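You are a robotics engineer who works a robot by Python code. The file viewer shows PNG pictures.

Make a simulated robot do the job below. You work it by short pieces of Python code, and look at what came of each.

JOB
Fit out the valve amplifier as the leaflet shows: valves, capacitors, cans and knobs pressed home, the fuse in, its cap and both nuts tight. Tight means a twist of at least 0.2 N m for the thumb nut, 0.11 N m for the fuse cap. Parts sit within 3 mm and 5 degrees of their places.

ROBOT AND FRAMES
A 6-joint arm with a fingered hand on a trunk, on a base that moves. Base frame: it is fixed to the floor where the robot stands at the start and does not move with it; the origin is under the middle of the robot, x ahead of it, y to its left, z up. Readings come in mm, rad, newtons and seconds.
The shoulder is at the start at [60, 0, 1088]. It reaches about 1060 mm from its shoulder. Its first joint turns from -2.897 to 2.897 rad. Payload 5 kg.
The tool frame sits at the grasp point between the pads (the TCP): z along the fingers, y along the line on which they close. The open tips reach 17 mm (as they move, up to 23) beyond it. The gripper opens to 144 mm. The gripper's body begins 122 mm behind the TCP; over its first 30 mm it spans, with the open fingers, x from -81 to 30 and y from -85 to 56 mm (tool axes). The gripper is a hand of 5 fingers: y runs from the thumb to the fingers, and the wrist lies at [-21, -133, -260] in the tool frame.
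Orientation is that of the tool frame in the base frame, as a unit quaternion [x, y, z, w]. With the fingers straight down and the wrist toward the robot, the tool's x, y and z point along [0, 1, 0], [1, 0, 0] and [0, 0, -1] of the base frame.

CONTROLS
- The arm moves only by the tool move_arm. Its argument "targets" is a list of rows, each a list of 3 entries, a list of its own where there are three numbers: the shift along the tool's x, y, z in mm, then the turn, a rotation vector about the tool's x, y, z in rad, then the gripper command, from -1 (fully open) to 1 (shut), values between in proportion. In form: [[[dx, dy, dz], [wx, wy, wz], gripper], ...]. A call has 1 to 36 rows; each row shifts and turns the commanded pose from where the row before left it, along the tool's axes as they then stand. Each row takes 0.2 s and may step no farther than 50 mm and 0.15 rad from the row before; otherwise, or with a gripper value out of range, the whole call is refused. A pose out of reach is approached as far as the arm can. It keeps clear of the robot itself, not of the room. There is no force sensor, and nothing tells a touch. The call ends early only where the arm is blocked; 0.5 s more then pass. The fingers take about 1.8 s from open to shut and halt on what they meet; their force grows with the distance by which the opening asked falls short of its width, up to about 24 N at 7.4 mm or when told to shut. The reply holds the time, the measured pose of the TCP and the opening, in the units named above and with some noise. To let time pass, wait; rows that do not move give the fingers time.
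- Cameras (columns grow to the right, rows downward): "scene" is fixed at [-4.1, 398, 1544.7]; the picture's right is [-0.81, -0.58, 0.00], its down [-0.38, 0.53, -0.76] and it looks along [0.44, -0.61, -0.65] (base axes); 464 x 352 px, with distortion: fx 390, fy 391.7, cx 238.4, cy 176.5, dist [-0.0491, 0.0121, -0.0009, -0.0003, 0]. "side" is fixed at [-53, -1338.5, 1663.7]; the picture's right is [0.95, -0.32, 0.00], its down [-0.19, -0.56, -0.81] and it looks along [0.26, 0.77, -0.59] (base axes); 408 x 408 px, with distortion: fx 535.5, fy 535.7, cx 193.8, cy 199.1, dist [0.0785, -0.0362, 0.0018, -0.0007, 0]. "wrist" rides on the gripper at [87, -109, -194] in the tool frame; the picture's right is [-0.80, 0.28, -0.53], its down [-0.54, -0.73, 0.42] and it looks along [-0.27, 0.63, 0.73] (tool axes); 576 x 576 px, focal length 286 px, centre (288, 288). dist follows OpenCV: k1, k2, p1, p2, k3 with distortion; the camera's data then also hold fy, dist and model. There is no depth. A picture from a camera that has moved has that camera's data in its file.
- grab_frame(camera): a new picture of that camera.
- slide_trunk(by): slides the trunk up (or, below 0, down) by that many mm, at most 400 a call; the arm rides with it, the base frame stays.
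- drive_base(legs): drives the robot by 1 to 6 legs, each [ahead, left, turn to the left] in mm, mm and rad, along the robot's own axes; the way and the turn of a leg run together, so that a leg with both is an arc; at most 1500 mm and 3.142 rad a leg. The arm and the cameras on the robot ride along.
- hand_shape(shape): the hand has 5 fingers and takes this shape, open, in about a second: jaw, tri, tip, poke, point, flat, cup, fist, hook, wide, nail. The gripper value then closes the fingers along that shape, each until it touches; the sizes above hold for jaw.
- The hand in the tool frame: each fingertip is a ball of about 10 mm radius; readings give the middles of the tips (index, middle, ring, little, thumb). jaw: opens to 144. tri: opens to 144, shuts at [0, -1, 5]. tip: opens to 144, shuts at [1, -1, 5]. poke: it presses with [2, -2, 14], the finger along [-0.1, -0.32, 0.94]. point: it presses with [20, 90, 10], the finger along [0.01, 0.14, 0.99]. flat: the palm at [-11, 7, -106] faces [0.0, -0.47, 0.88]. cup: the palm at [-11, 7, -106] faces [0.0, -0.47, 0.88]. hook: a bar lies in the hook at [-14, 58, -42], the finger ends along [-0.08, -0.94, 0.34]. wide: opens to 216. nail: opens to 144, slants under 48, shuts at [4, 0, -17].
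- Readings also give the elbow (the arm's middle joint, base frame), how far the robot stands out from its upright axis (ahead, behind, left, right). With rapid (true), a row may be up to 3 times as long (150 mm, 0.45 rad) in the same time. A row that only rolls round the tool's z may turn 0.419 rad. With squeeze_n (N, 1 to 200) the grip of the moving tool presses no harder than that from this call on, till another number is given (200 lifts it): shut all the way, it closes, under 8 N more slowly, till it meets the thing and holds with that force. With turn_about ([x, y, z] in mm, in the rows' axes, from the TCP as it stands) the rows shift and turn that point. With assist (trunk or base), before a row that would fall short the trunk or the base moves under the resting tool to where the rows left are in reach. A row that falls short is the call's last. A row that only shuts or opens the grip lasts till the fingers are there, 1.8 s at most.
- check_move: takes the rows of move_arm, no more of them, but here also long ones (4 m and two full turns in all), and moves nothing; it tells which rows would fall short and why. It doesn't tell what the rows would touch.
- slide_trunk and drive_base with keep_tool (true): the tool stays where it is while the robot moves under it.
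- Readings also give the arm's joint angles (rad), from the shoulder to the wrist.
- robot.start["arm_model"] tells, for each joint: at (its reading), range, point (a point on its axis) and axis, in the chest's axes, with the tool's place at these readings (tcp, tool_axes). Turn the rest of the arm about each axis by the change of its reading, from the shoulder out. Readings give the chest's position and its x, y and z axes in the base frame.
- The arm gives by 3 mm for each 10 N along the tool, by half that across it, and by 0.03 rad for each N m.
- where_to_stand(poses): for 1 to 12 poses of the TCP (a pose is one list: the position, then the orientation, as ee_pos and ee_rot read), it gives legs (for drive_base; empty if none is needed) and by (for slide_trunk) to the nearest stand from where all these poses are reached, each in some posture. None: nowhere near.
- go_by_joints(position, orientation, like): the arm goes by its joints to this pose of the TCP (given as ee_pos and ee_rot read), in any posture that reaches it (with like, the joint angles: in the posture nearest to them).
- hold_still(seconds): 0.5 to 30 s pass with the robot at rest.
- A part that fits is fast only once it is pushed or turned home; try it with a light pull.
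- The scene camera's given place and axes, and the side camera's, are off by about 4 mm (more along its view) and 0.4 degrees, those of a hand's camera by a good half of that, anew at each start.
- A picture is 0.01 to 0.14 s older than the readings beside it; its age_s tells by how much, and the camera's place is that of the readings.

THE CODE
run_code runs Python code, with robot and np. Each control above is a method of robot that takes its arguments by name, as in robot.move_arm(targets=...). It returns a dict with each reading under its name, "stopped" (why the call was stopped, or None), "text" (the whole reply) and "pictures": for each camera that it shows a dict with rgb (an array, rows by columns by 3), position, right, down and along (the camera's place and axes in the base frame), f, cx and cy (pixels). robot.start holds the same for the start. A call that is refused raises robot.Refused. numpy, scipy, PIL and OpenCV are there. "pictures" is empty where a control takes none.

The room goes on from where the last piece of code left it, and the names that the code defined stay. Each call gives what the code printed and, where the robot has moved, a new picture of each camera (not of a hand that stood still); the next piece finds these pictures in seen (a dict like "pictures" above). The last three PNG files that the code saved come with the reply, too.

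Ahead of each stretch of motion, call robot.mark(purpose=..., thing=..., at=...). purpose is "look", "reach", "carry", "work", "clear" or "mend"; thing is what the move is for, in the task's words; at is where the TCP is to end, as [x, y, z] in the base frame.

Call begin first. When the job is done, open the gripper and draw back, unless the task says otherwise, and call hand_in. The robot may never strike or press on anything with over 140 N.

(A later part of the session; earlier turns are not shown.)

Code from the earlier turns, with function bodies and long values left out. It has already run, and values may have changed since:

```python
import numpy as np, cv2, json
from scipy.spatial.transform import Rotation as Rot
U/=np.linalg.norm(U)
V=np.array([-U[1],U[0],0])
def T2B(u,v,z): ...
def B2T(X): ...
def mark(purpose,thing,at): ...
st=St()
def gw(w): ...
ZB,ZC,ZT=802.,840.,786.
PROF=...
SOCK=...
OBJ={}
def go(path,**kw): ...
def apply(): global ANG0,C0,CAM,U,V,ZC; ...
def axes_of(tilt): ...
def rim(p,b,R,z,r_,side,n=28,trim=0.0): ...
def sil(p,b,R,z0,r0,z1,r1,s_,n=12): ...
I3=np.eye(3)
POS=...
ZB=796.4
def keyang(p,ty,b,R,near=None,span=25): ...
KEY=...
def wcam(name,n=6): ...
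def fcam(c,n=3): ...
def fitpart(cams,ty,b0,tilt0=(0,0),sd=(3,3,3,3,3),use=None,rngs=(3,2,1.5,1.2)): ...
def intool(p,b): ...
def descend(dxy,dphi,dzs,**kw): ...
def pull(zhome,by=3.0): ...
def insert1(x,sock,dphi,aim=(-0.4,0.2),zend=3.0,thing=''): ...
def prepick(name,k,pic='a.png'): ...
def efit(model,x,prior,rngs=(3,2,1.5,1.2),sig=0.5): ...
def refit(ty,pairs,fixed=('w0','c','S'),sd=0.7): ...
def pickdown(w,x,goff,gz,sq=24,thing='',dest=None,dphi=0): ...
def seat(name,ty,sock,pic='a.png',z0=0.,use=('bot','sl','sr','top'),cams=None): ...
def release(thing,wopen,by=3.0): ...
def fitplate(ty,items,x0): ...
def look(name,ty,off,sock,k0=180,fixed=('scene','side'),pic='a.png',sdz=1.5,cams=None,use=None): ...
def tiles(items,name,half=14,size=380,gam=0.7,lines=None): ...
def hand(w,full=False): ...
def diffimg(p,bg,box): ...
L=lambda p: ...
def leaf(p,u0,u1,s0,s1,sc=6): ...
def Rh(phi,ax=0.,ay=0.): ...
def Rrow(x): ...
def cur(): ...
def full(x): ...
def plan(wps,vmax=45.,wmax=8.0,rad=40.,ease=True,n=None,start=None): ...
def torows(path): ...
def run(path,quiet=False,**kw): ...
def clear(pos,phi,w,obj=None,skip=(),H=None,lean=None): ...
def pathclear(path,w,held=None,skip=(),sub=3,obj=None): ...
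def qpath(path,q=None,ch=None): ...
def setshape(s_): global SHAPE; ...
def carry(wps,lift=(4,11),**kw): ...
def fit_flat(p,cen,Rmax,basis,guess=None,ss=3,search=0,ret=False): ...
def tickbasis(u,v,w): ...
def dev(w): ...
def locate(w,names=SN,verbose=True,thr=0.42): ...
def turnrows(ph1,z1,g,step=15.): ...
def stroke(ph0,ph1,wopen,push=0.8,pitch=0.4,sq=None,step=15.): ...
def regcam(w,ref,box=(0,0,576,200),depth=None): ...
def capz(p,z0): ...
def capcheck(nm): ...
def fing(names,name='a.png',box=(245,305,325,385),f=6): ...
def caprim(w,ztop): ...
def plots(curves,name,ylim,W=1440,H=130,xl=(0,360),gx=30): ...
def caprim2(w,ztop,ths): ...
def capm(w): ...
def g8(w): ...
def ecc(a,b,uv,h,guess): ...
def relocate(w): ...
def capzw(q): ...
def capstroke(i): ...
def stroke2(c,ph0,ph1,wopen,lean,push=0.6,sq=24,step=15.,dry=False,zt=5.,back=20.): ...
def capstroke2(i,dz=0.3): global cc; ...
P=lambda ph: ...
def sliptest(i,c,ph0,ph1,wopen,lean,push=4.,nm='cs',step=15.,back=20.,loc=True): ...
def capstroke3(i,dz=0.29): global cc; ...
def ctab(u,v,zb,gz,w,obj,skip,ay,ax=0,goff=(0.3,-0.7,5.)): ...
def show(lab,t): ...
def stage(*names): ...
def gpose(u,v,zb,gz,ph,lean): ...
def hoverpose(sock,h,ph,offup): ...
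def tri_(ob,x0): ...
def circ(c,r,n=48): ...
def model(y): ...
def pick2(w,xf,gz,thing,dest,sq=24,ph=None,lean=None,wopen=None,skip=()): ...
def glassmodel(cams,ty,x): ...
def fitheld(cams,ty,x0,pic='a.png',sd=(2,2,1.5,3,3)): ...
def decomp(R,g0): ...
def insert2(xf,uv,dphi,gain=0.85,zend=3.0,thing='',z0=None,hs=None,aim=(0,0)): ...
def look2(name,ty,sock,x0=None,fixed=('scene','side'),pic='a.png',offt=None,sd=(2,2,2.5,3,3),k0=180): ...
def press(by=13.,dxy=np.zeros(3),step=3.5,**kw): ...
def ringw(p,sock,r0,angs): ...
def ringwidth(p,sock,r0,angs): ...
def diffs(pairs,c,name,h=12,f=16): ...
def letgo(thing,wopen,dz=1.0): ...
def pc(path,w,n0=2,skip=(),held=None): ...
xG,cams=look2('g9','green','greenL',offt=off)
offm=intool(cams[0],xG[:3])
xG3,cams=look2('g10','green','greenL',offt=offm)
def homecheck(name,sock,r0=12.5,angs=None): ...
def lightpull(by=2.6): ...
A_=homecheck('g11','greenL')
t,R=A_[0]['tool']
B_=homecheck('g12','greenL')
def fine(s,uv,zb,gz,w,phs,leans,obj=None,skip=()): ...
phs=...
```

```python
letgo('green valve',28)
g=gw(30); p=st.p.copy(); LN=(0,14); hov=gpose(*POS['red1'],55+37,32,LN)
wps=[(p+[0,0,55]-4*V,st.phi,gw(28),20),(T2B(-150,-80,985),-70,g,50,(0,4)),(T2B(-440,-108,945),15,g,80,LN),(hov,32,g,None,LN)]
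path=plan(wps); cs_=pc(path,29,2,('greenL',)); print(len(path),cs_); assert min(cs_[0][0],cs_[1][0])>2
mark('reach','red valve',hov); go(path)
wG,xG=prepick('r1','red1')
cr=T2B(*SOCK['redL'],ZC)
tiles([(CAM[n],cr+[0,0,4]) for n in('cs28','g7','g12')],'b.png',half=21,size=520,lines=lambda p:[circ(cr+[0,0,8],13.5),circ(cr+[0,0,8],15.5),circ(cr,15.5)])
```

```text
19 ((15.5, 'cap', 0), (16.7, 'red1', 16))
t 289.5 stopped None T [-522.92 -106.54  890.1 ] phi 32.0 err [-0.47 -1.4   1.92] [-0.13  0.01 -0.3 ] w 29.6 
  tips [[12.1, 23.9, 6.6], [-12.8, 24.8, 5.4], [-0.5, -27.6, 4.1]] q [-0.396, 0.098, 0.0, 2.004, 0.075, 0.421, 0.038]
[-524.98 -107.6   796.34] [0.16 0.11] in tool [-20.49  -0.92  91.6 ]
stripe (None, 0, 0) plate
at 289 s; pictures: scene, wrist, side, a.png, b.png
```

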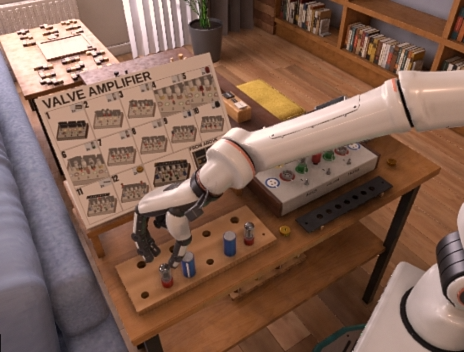

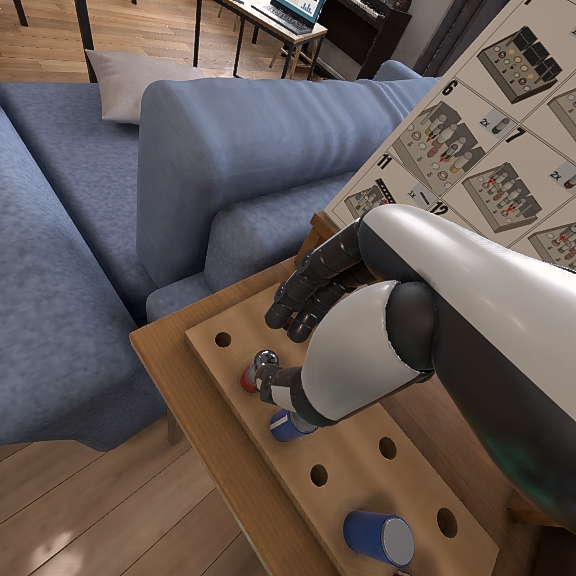

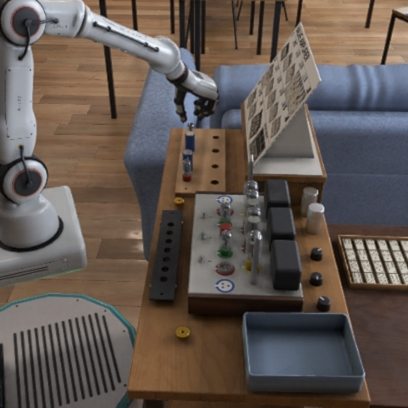

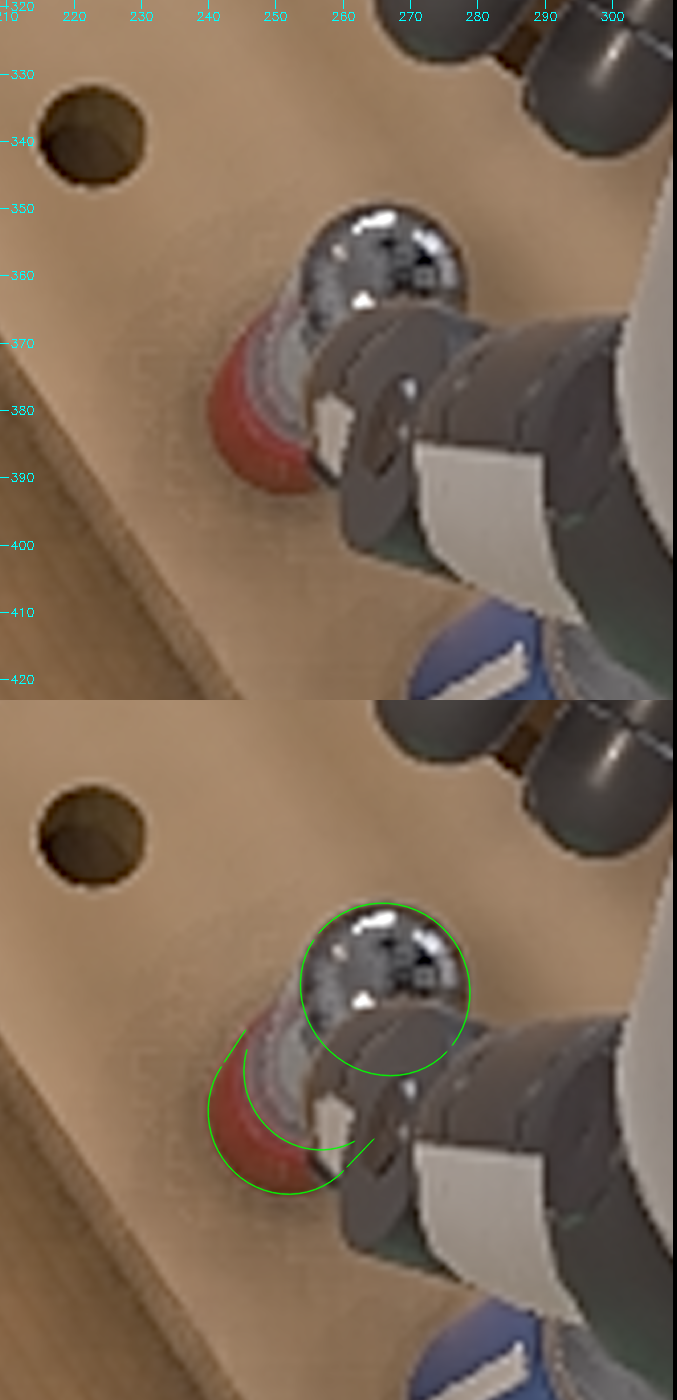

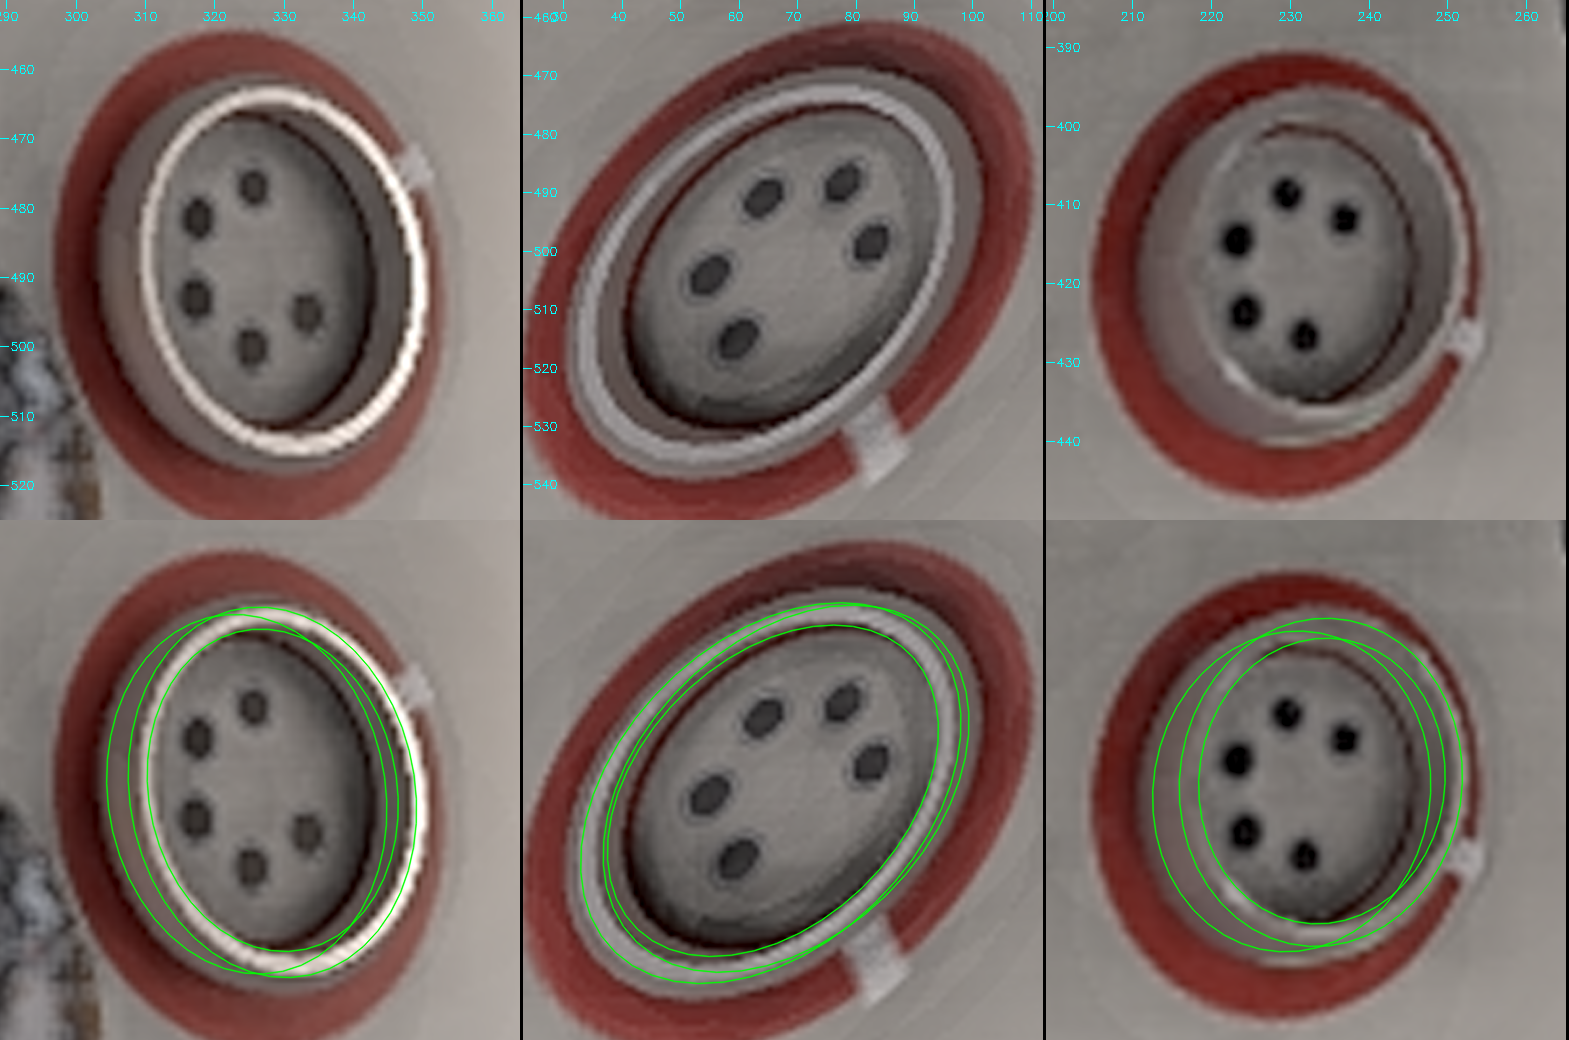

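```python
off,offup=pick2(wG,xG,55,'red valve',T2B(*SOCK['redL'],ZC+55),skip=('red1',))
OBJ.pop('red1'); phP=32-169.; hp=hoverpose('redL',21,phP,offup)
wps=[(st.p+[0,0,100]+4*U,st.phi-12,1,30),(T2B(-300,-100,ZC+55+95),-80,1,80),(hp+[0,0,75]-30*V-10*U,phP,1,30),(hp+[0,0,25],phP,1,12),(hp,phP,1)]
path=carry(wps,wmax=8.2); cs_=pathclear(path,17,('red',offup)); print(len(path),cs_)
assert cs_[0][0]>4 and cs_[1][0]>4 and 11<st.r['grip_width']<21
go(path); xG,cams=look2('r2','red','redL',offt=off)
```

```text
way down (18.8, 'blue1', 3)
t 291.7 stopped None T [-525.27 -107.13  852.2 ] phi 32.0 err [0.19 0.49 2.48] [-0.13  0.01 -0.3 ] w 16.4 
  tips [[13.5, 17.8, 5.1], [-13.1, 14.3, 6.2], [0.4, -21.5, 3.9]] q [-0.398, 0.15, 0.0, 2.044, 0.155, 0.316, 0.01]
26 ((12.2, 'post-1', 25), (25.8, 'blue1', 3))
t 298.2 stopped None T [-103.98   -4.41  914.6 ] phi -137.0 err [-2.91  0.44  0.55] [-0.03 -0.15 -0.16] w 13.6 
  tips [[12.2, 16.4, 5.9], [-12.6, 13.7, 5.4], [0.2, -20.0, 3.9]] q [0.04, 0.386, 0.0, 1.559, -1.18, 2.14, 2.115]
locate ['blueL', 'blueR', 'tM'] [ 0.82 -1.14 -0.36 -0.03  0.   -0.05] maxres 1.0
base [-101.61    1.71   22.58] top leans to u,v (deg) [ 0.63 -3.48] sd [0.21 0.2  0.51 0.27 0.35]
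rel. socket [ 2.39  1.71 22.58] in tool [-9.64 -2.05 52.8 ] lag 0.35176781836480586
stripe [array([-178.7,   16.6,   45.5])]
at 298 s; pictures: scene, wrist, side, a.png
```

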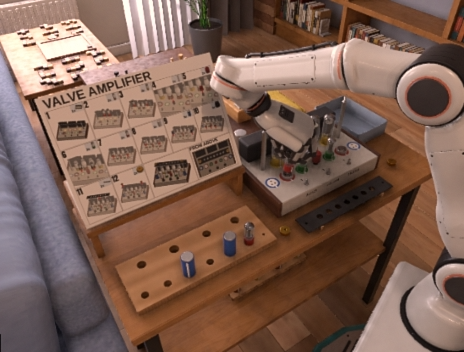

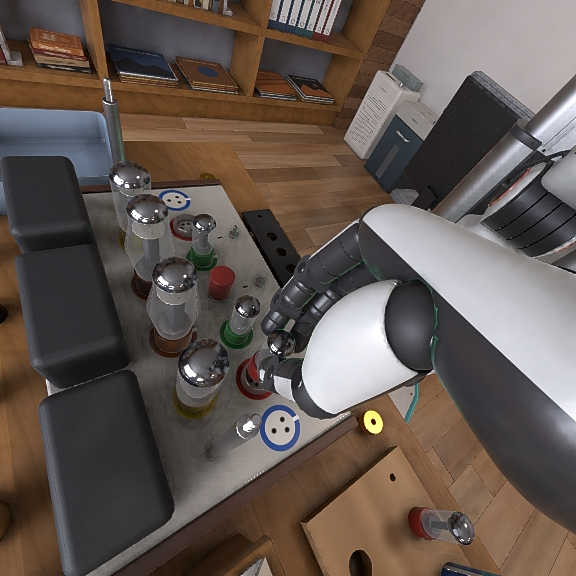

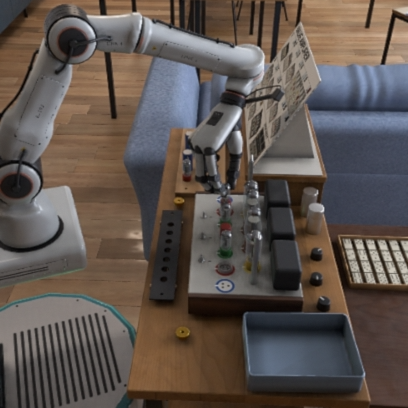

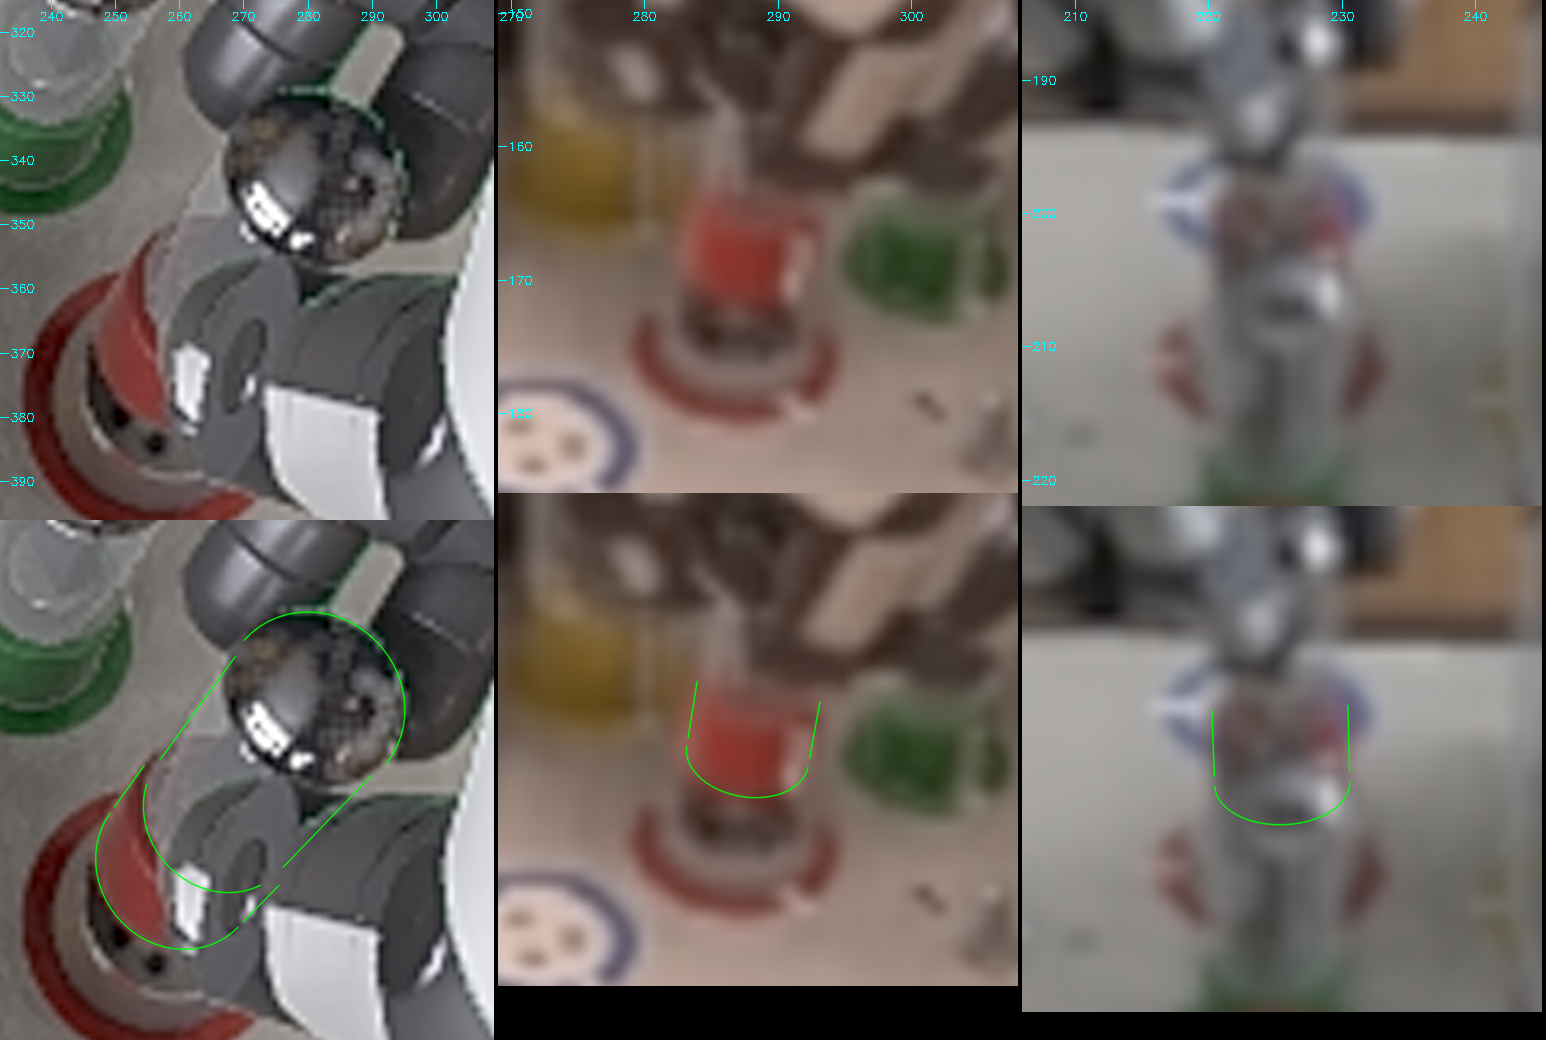

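```python
xG=fitheld(cams[:2],'red',xG,None); print(B2T(xG[:3])-[*SOCK['redL'],ZC],intool(cams[0],xG[:3]),keyang(cams[1],'red',xG[:3],axes_of(xG[3:]),180)[:3], 'green seated',keyang(cams[1],'green',T2B(*SOCK['greenL'],ZC),I3,180)[:3])
def homepose(xf,uv,dphi,gain=0.85,z0=None):
    Rc=Rot.from_rotvec([0,0,np.radians(dphi)]).as_matrix()@Rot.from_rotvec(-gain*np.radians([xf[3],xf[4],0])).as_matrix()
    y=decomp(Rc@st.R,[st.phi+dphi,*st.lean]); t=cams[0]['tool'][0]; return T2B(*uv,ZC if z0 is None else z0)-Rc@(xf[:3]-t),y
for dphi in(-2,-1,0):
    hp_,y=homepose(xG,SOCK['redL'],dphi); print(dphi,y,[clear(hp_,y[0],w_,lean=y[1:]) for w_ in(15,22,26)])
```

```text
base [-101.74    1.82   23.01] top leans to u,v (deg) [ 0.65 -3.33] sd [0.25 0.2  0.62 0.27 0.36]
[ 2.26  1.82 23.01] [-9.55 -2.22 52.38] (np.float64(-177.56358107008987), np.float32(15.779739), np.float64(46.5)) green seated (np.float64(176.35278485897982), np.float32(9.405777), np.float64(40.5))
-2 [-138.97   -2.45   12.47] [(4.8, 'post-1'), (4.7, 'post-1'), (4.7, 'post-1')]
-1 [-137.97   -2.45   12.47] [(5.9, 'post-1'), (5.8, 'post-1'), (5.7, 'post-1')]
0 [-136.97   -2.45   12.47] [(6.9, 'post-1'), (6.8, 'post-1'), (6.8, 'post-1')]
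at 298 s; pictures: none, as the robot has not moved
```

```python
offm=intool(cams[0],xG[:3])
insert2(xG,SOCK['redL'],-2.5,thing='red valve',aim=(0,0),hs=[20,16,13,10.5,8,5,2])
w=wcam('r3'); locate(w); dev(w); t,R=w['tool']; print('base by hand',B2T(t+R@offm)-[*SOCK['redL'],ZC]); S_=fcam('scene',6)
b_=t+R@offm
tiles([(w,cr+[0,0,15]),(S_,cr+[0,0,15])],'a.png',half=22,size=520,lines=lambda p:[rim(p,b_,I3,20.2,11.4,'near'),rim(p,b_,I3,0,12.6,'near')]+[sil(p,b_,I3,0,12.6,20,12.6,s,5) for s in(1,-1)])
```

```text
new phi, lean [-139.47   -2.45   12.47]
t 300.0 stopped None T [-105.98   -3.68  896.8 ] phi -139.5 err [-3.4  -0.24  3.69] [ 0.06 -0.18 -0.29] w 14.8 
  tips [[13.6, 15.9, 4.7], [-12.3, 13.1, 5.4], [-0.4, -19.0, 3.7]] q [0.045, 0.457, 0.0, 1.508, -1.19, 2.199, 2.096]
locate ['tM'] [ 0.24 -1.    0.1  -0.02 -0.    0.02] maxres 0.1
dev u,v,z [ 1.11 -1.7   3.8 ] rot [ 0.12 -0.24 -0.23]
base by hand [-0.95 -0.89  5.39]
at 300 s; pictures: scene, wrist, side, a.png
```

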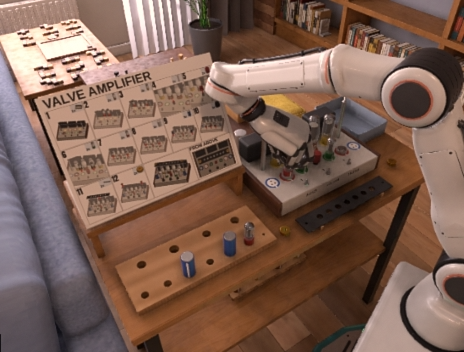

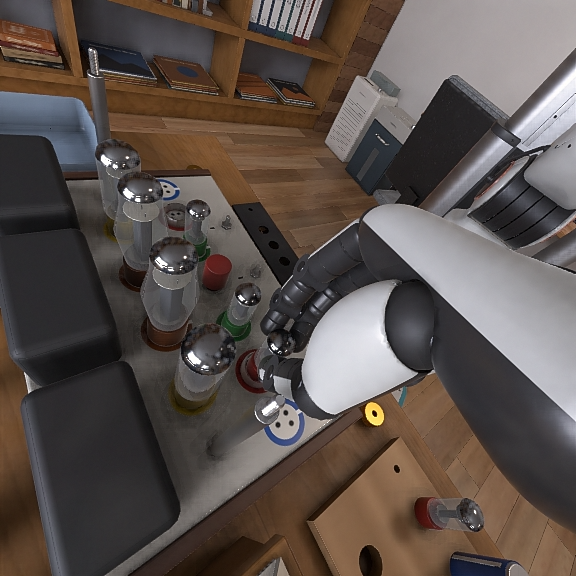

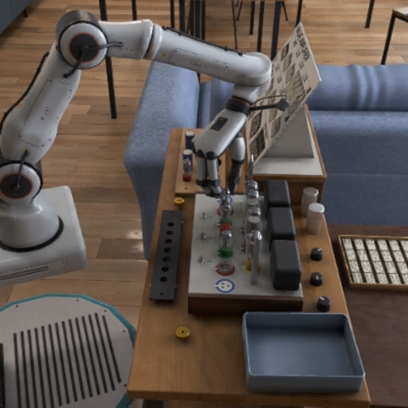

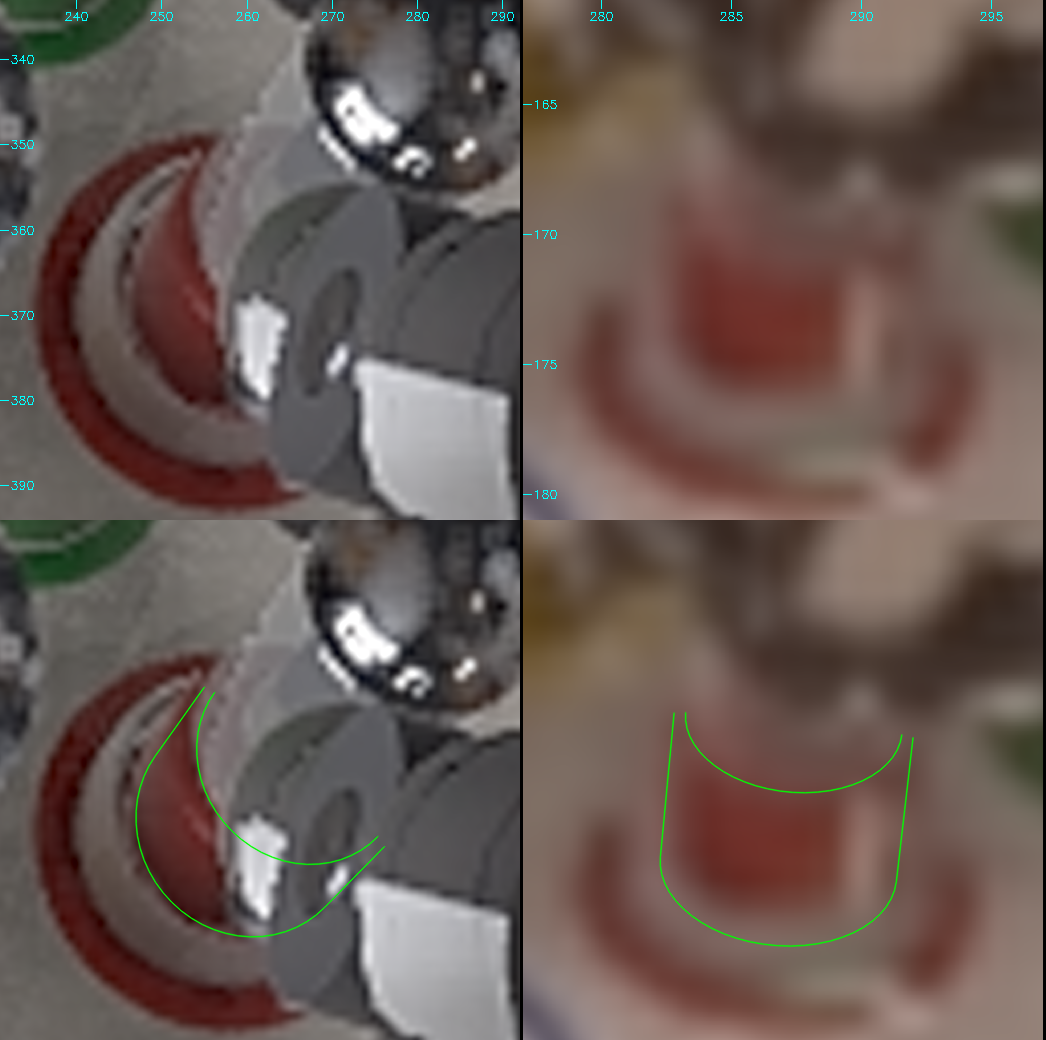

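```python
press(12.5,0.6*U+0.2*V,step=4); A_=homecheck('r4','redL')
t,R=A_[0]['tool']; assert (t+R@offm)[2]-ZC<0.6
lightpull(); B_=homecheck('r5','redL')
diffs([(A_[1],B_[1]),(A_[0],B_[0])],T2B(*SOCK['redL'],ZC+14),'a.png')
```

```text
t 301.1 stopped None T [-107.33   -1.85  891.3 ] phi -139.5 err [-1.17  1.   12.69] [-0.1  -0.61 -0.18] w 15.7 
  tips [[12.0, 16.4, 4.4], [-13.5, 15.0, 4.1], [-0.4, -19.0, 3.7]] q [0.045, 0.463, 0.0, 1.517, -1.175, 2.173, 2.119]
dev u,v,z [-0.72 -1.51 11.86] rot [-0.04 -0.55 -0.14]
base by hand [-2.15 -0.18 -1.04]
dev u,v,z [ 1.8  -1.56 -1.52] rot [ 0.28 -0.12 -0.19]
base by hand [ 0.25 -0.71  0.67]
at 302 s; pictures: scene, wrist, side, a.png
```

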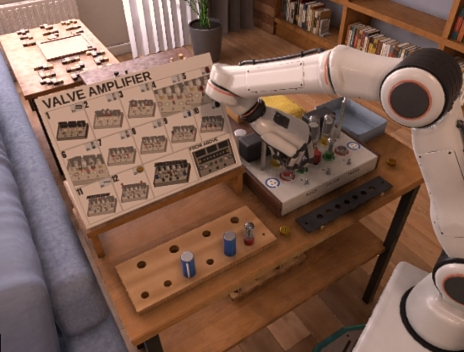

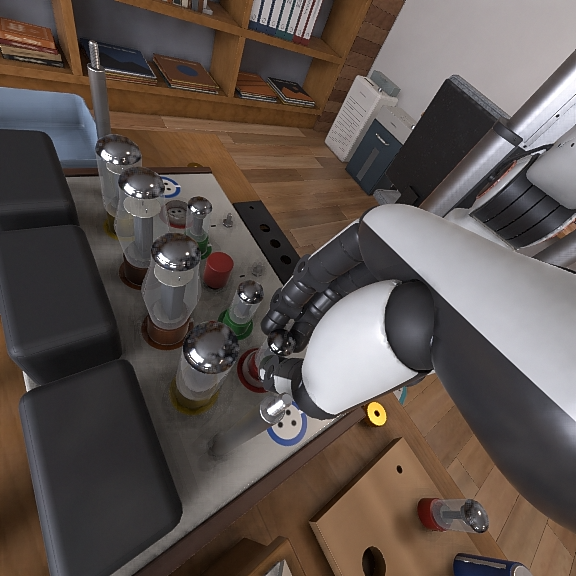

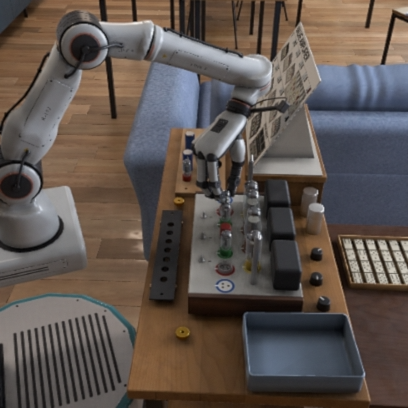

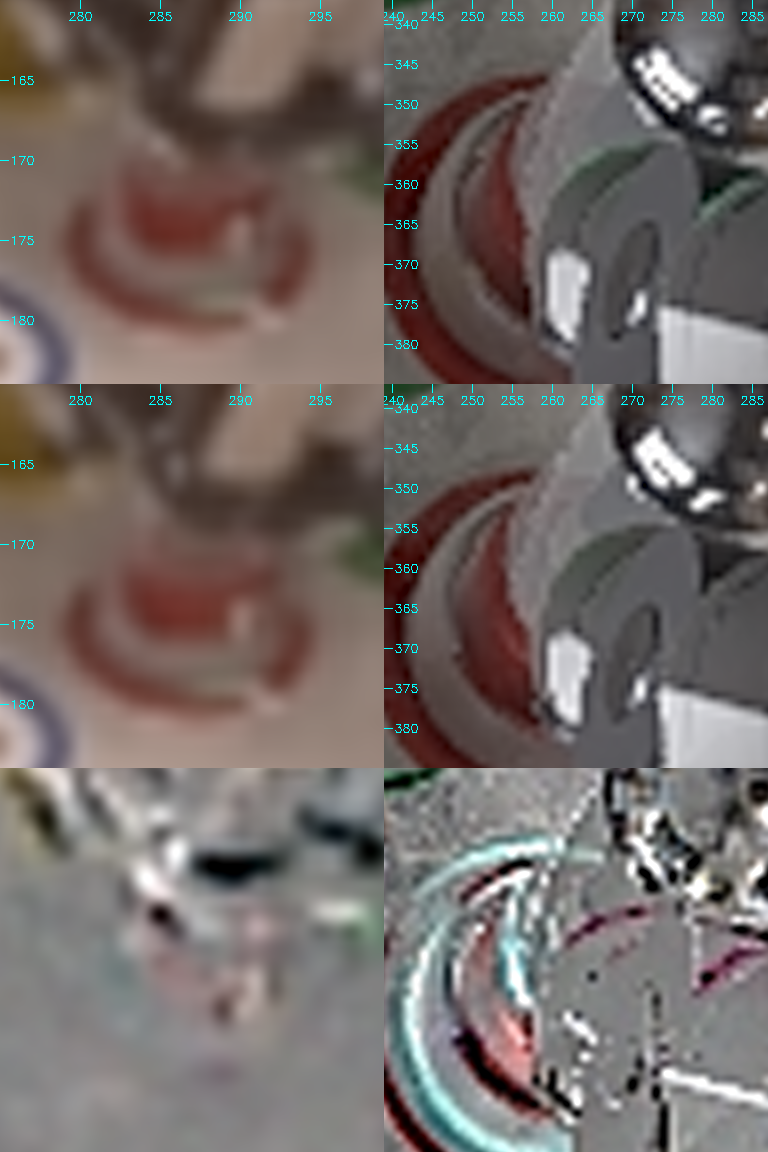

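```python
OBJ['redL']=['red',*SOCK['redL'],ZC]; PROF['red']=[(0,10,16.5),(10,19,12.5),(19,61,11.7),(61,64.5,9),(64.5,66.5,5)]
letgo('red valve',27)
g=gw(30); p=st.p.copy(); LN=(0,8); hov=gpose(*POS['red2'],55+37,-178,LN)
wps=[(p+[0,0,50]-5*V,st.phi,gw(27),18),(T2B(-150,-70,965),-150,g,40,(0,10)),(T2B(-280,-108,925),-174,g,40,LN),(hov,-178,g,None,LN)]
path=plan(wps); cs_=pc(path,28,2,('redL',)); print(len(path),cs_); assert min(cs_[0][0],cs_[1][0])>2
mark('reach','red valve',hov); go(path)
wG,xG=prepick('r6','red2')
y,s_,it=fitpart([wG],'blue',T2B(*POS['blue2']),sd=(3,3,0.3,.1,.1)); print('blue2',B2T(y[:3])-POS['blue2'],keyang(wG,'blue',y[:3],I3,KEY['blue2'])[:3])
```

```text
9 ((4.3, 'post-1', 0), (17.5, 'red2', 6))
t 305.3 stopped None T [-305.47 -110.68  891.1 ] phi -178.0 err [-2.12  0.18  2.79] [-0.25  0.37 -0.63] w 30.6 
  tips [[13.2, 25.4, 6.2], [-12.3, 25.1, 5.2], [-0.1, -25.3, 4.4]] q [-0.148, 0.492, 0.0, 1.445, -0.668, 2.328, 2.81]
[-305.64 -109.11  796.31] [0.13 0.13] in tool [-12.95  -0.84  93.61]
stripe (np.float64(46.391294645262604), np.float32(60.451324), np.float64(71.0)) plate 
blue2 [-0.  0.  0.] (np.float64(-86.61095885049902), np.float32(4.2280884), np.float64(-44.5))
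at 305 s; pictures: scene, wrist, side, a.png
```

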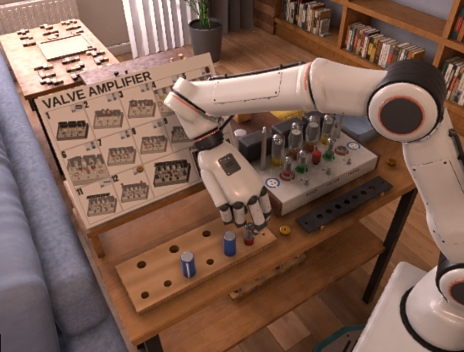

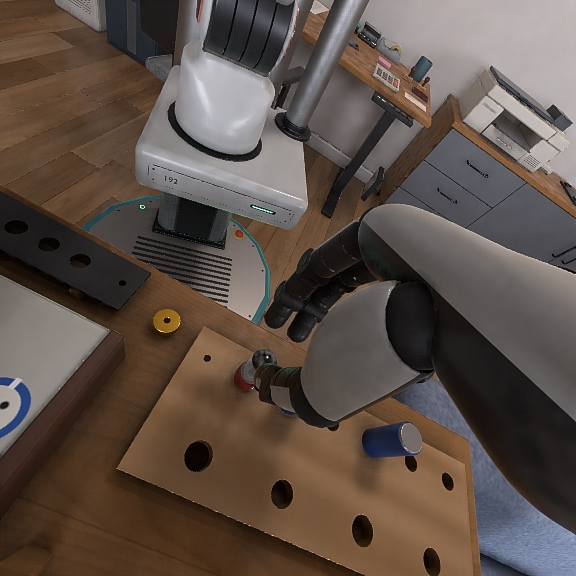

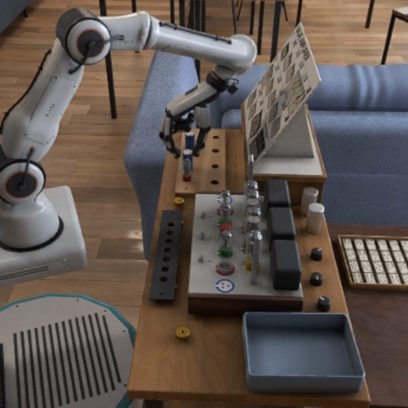

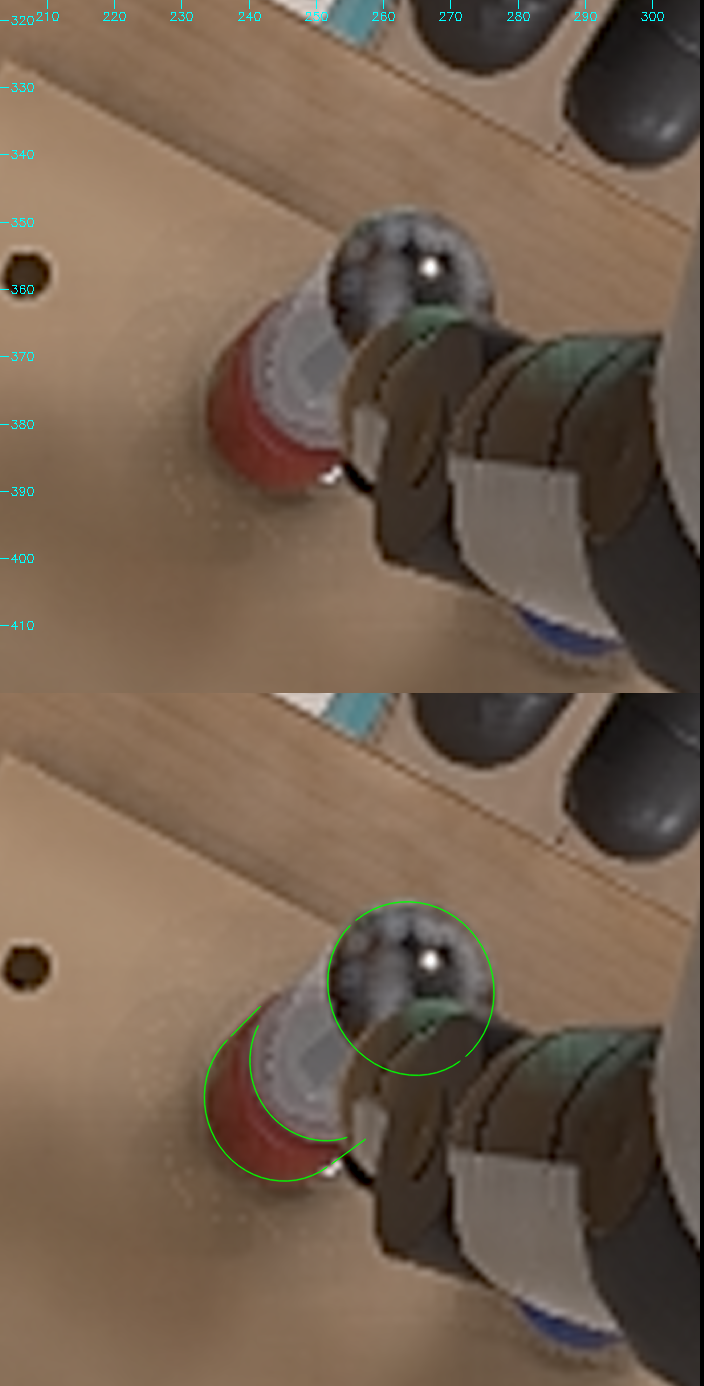

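```python
off,offup=pick2(wG,xG,55,'red valve',T2B(*SOCK['redR'],ZC+55),ph=-176.5,skip=('red2',))
OBJ.pop('red2'); phP=-176.5+120-1.5; hp=hoverpose('redR',21,phP,offup)
wps=[(st.p+[0,0,105]+4*U,st.phi+12,1,35),(T2B(-110,-100,ZC+55+100),-115,1,80),(hp+[0,0,75]-30*V-20*U,phP,1,30),(hp+[0,0,25],phP,1,12),(hp,phP,1)]
path=carry(wps,wmax=8.2); cs_=pathclear(path,17,('red',offup)); print(len(path),cs_)
assert cs_[0][0]>4 and cs_[1][0]>4 and 11<st.r['grip_width']<21
go(path); xG,cams=look2('r7','red','redR',offt=off)
```

```text
way down (25.6, 'blue2', 2)
t 307.7 stopped None T [-306.58 -110.58  850.5 ] phi -176.5 err [-1.51  0.89  1.03] [ 0.1  -0.13 -0.2 ] w 15.1 
  tips [[12.9, 15.0, 4.7], [-12.1, 17.1, 5.1], [0.0, -18.9, 4.1]] q [-0.154, 0.52, 0.0, 1.501, -0.59, 2.182, 2.859]
20 ((11.8, 'post1', 19), (18.5, 'greenR', 17))
t 312.2 stopped None T [108.62  -5.71 916.  ] phi -58.0 err [-6.15 -1.37  1.82] [ 0.17  0.07 -0.06] w 13.4 
  tips [[13.5, 15.3, 5.8], [-13.4, 15.5, 4.9], [-0.9, -17.5, 4.5]] q [0.621, -0.103, 0.0, 2.135, -0.789, 0.726, 1.025]
locate ['tM', 'tR'] [ 0.16  1.06 -0.09  0.02 -0.    0.01] maxres 0.1
base [105.55  -3.74  25.83] top leans to u,v (deg) [ 3.06 -0.16] sd [0.14 0.22 0.42 0.34 0.24]
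rel. socket [ 1.55 -3.74 25.83] in tool [-5.35 -0.62 51.81] lag 1.9675245509514525
stripe [array([147.1,   9.6,  61.5]), array([177.2,  11.3,  49. ])]
at 312 s; pictures: scene, wrist, side, a.png
```

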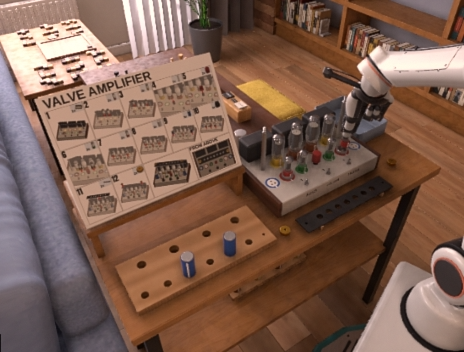

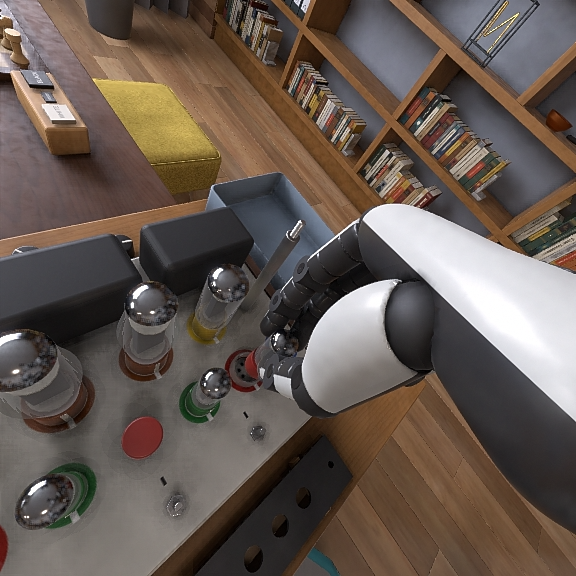

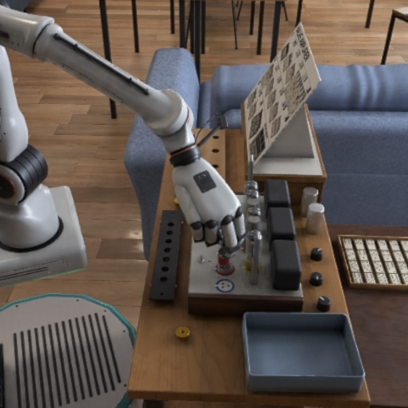

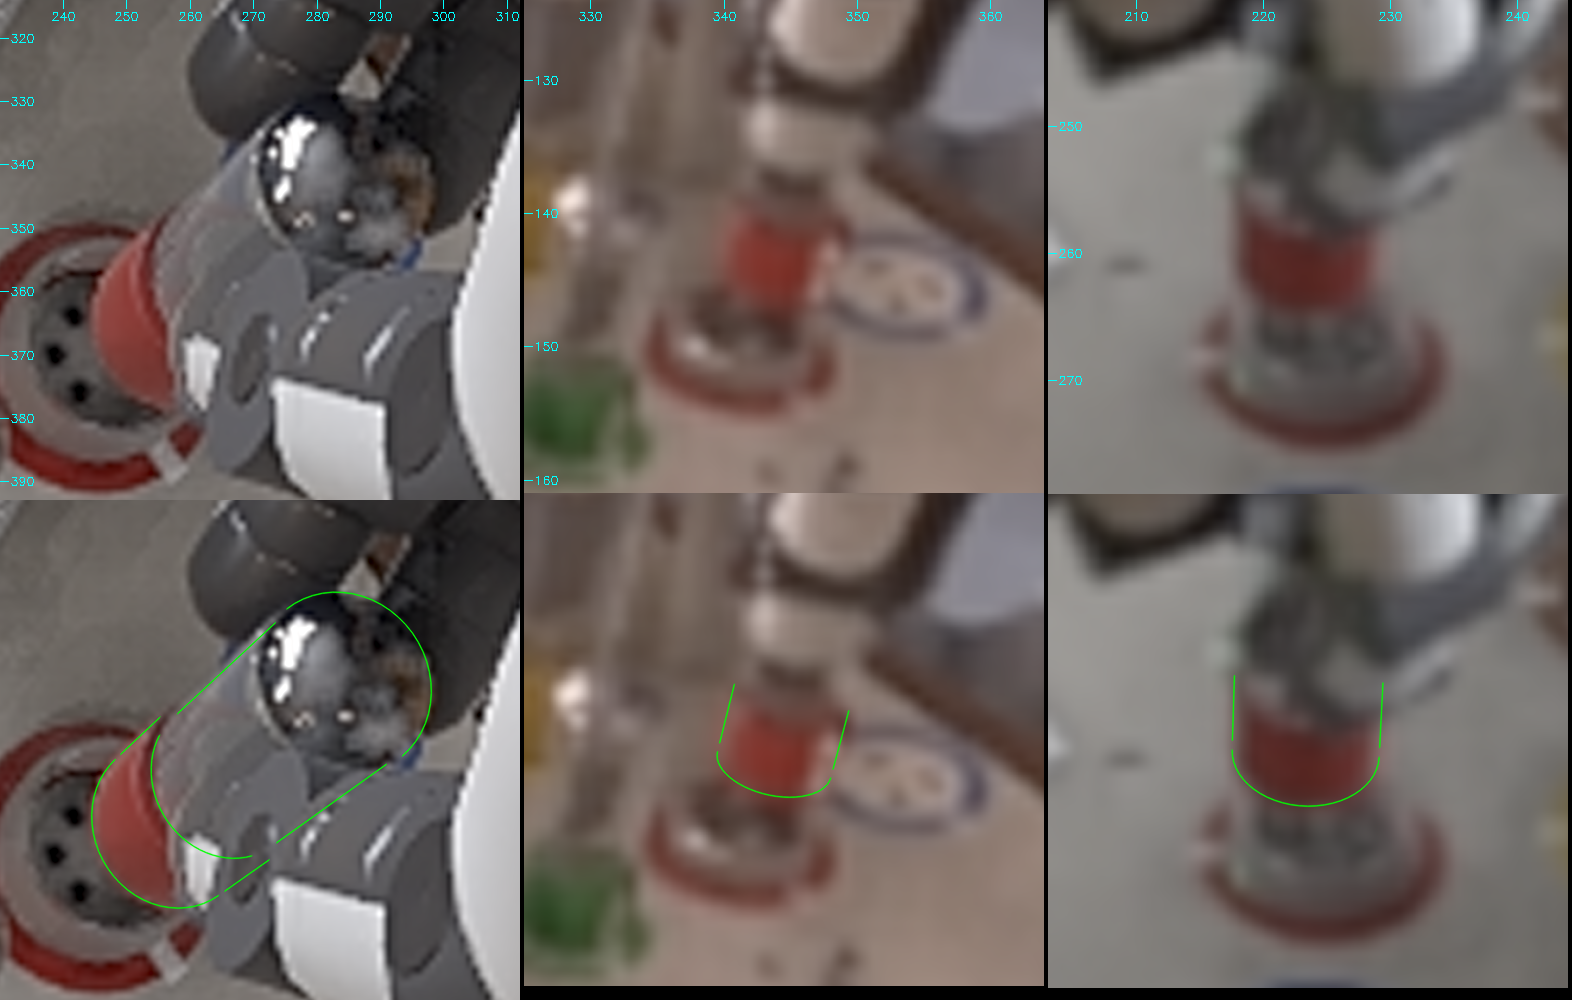

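```python
offm=intool(cams[0],xG[:3]); w0_=cams[0]
hp_,y=homepose(xG,SOCK['redR'],0.5); print(y,[clear(hp_,y[0],w_,lean=y[1:]) for w_ in(15,26)])
insert2(xG,SOCK['redR'],0.5,thing='red valve',hs=[22,18,14.5])
xG,cams=look2('r8','red','redR',offt=offm)
tiles([(w0_,T2B(*SOCK['greenR'],ZC)),(cams[0],T2B(*SOCK['greenR'],ZC)),(cams[0],T2B(*SOCK['greenL'],ZC))],'b.png',half=18,size=520)
```

```text
[-57.47  -2.13   6.51] [(7.7, 'greenR'), (7.5, 'greenR')]
new phi, lean [-57.47  -2.13   6.51]
t 313.3 stopped None T [103.92  -0.78 903.7 ] phi -57.5 err [-4.82 -0.97  0.92] [ 0.12 -0.19 -0.02] w 13.4 
  tips [[13.5, 15.3, 5.8], [-13.4, 15.5, 4.9], [-0.9, -17.5, 4.5]] q [0.581, -0.084, 0.0, 2.159, -0.911, 0.71, 1.154]
locate ['tM', 'tR'] [ 0.7   0.19  0.03 -0.   -0.01 -0.03] maxres 0.1
base [103.08   1.22  14.28] top leans to u,v (deg) [0.51 0.05] sd [0.15 0.23 0.41 0.34 0.23]
rel. socket [-0.92  1.22 14.28] in tool [-5.42 -1.   51.37] lag 1.4321134517904284
stripe [array([147. ,   6.9,  60.5]), array([-178.1,   10.5,   52.5])]
at 313 s; pictures: scene, wrist, side, a.png, b.png
```

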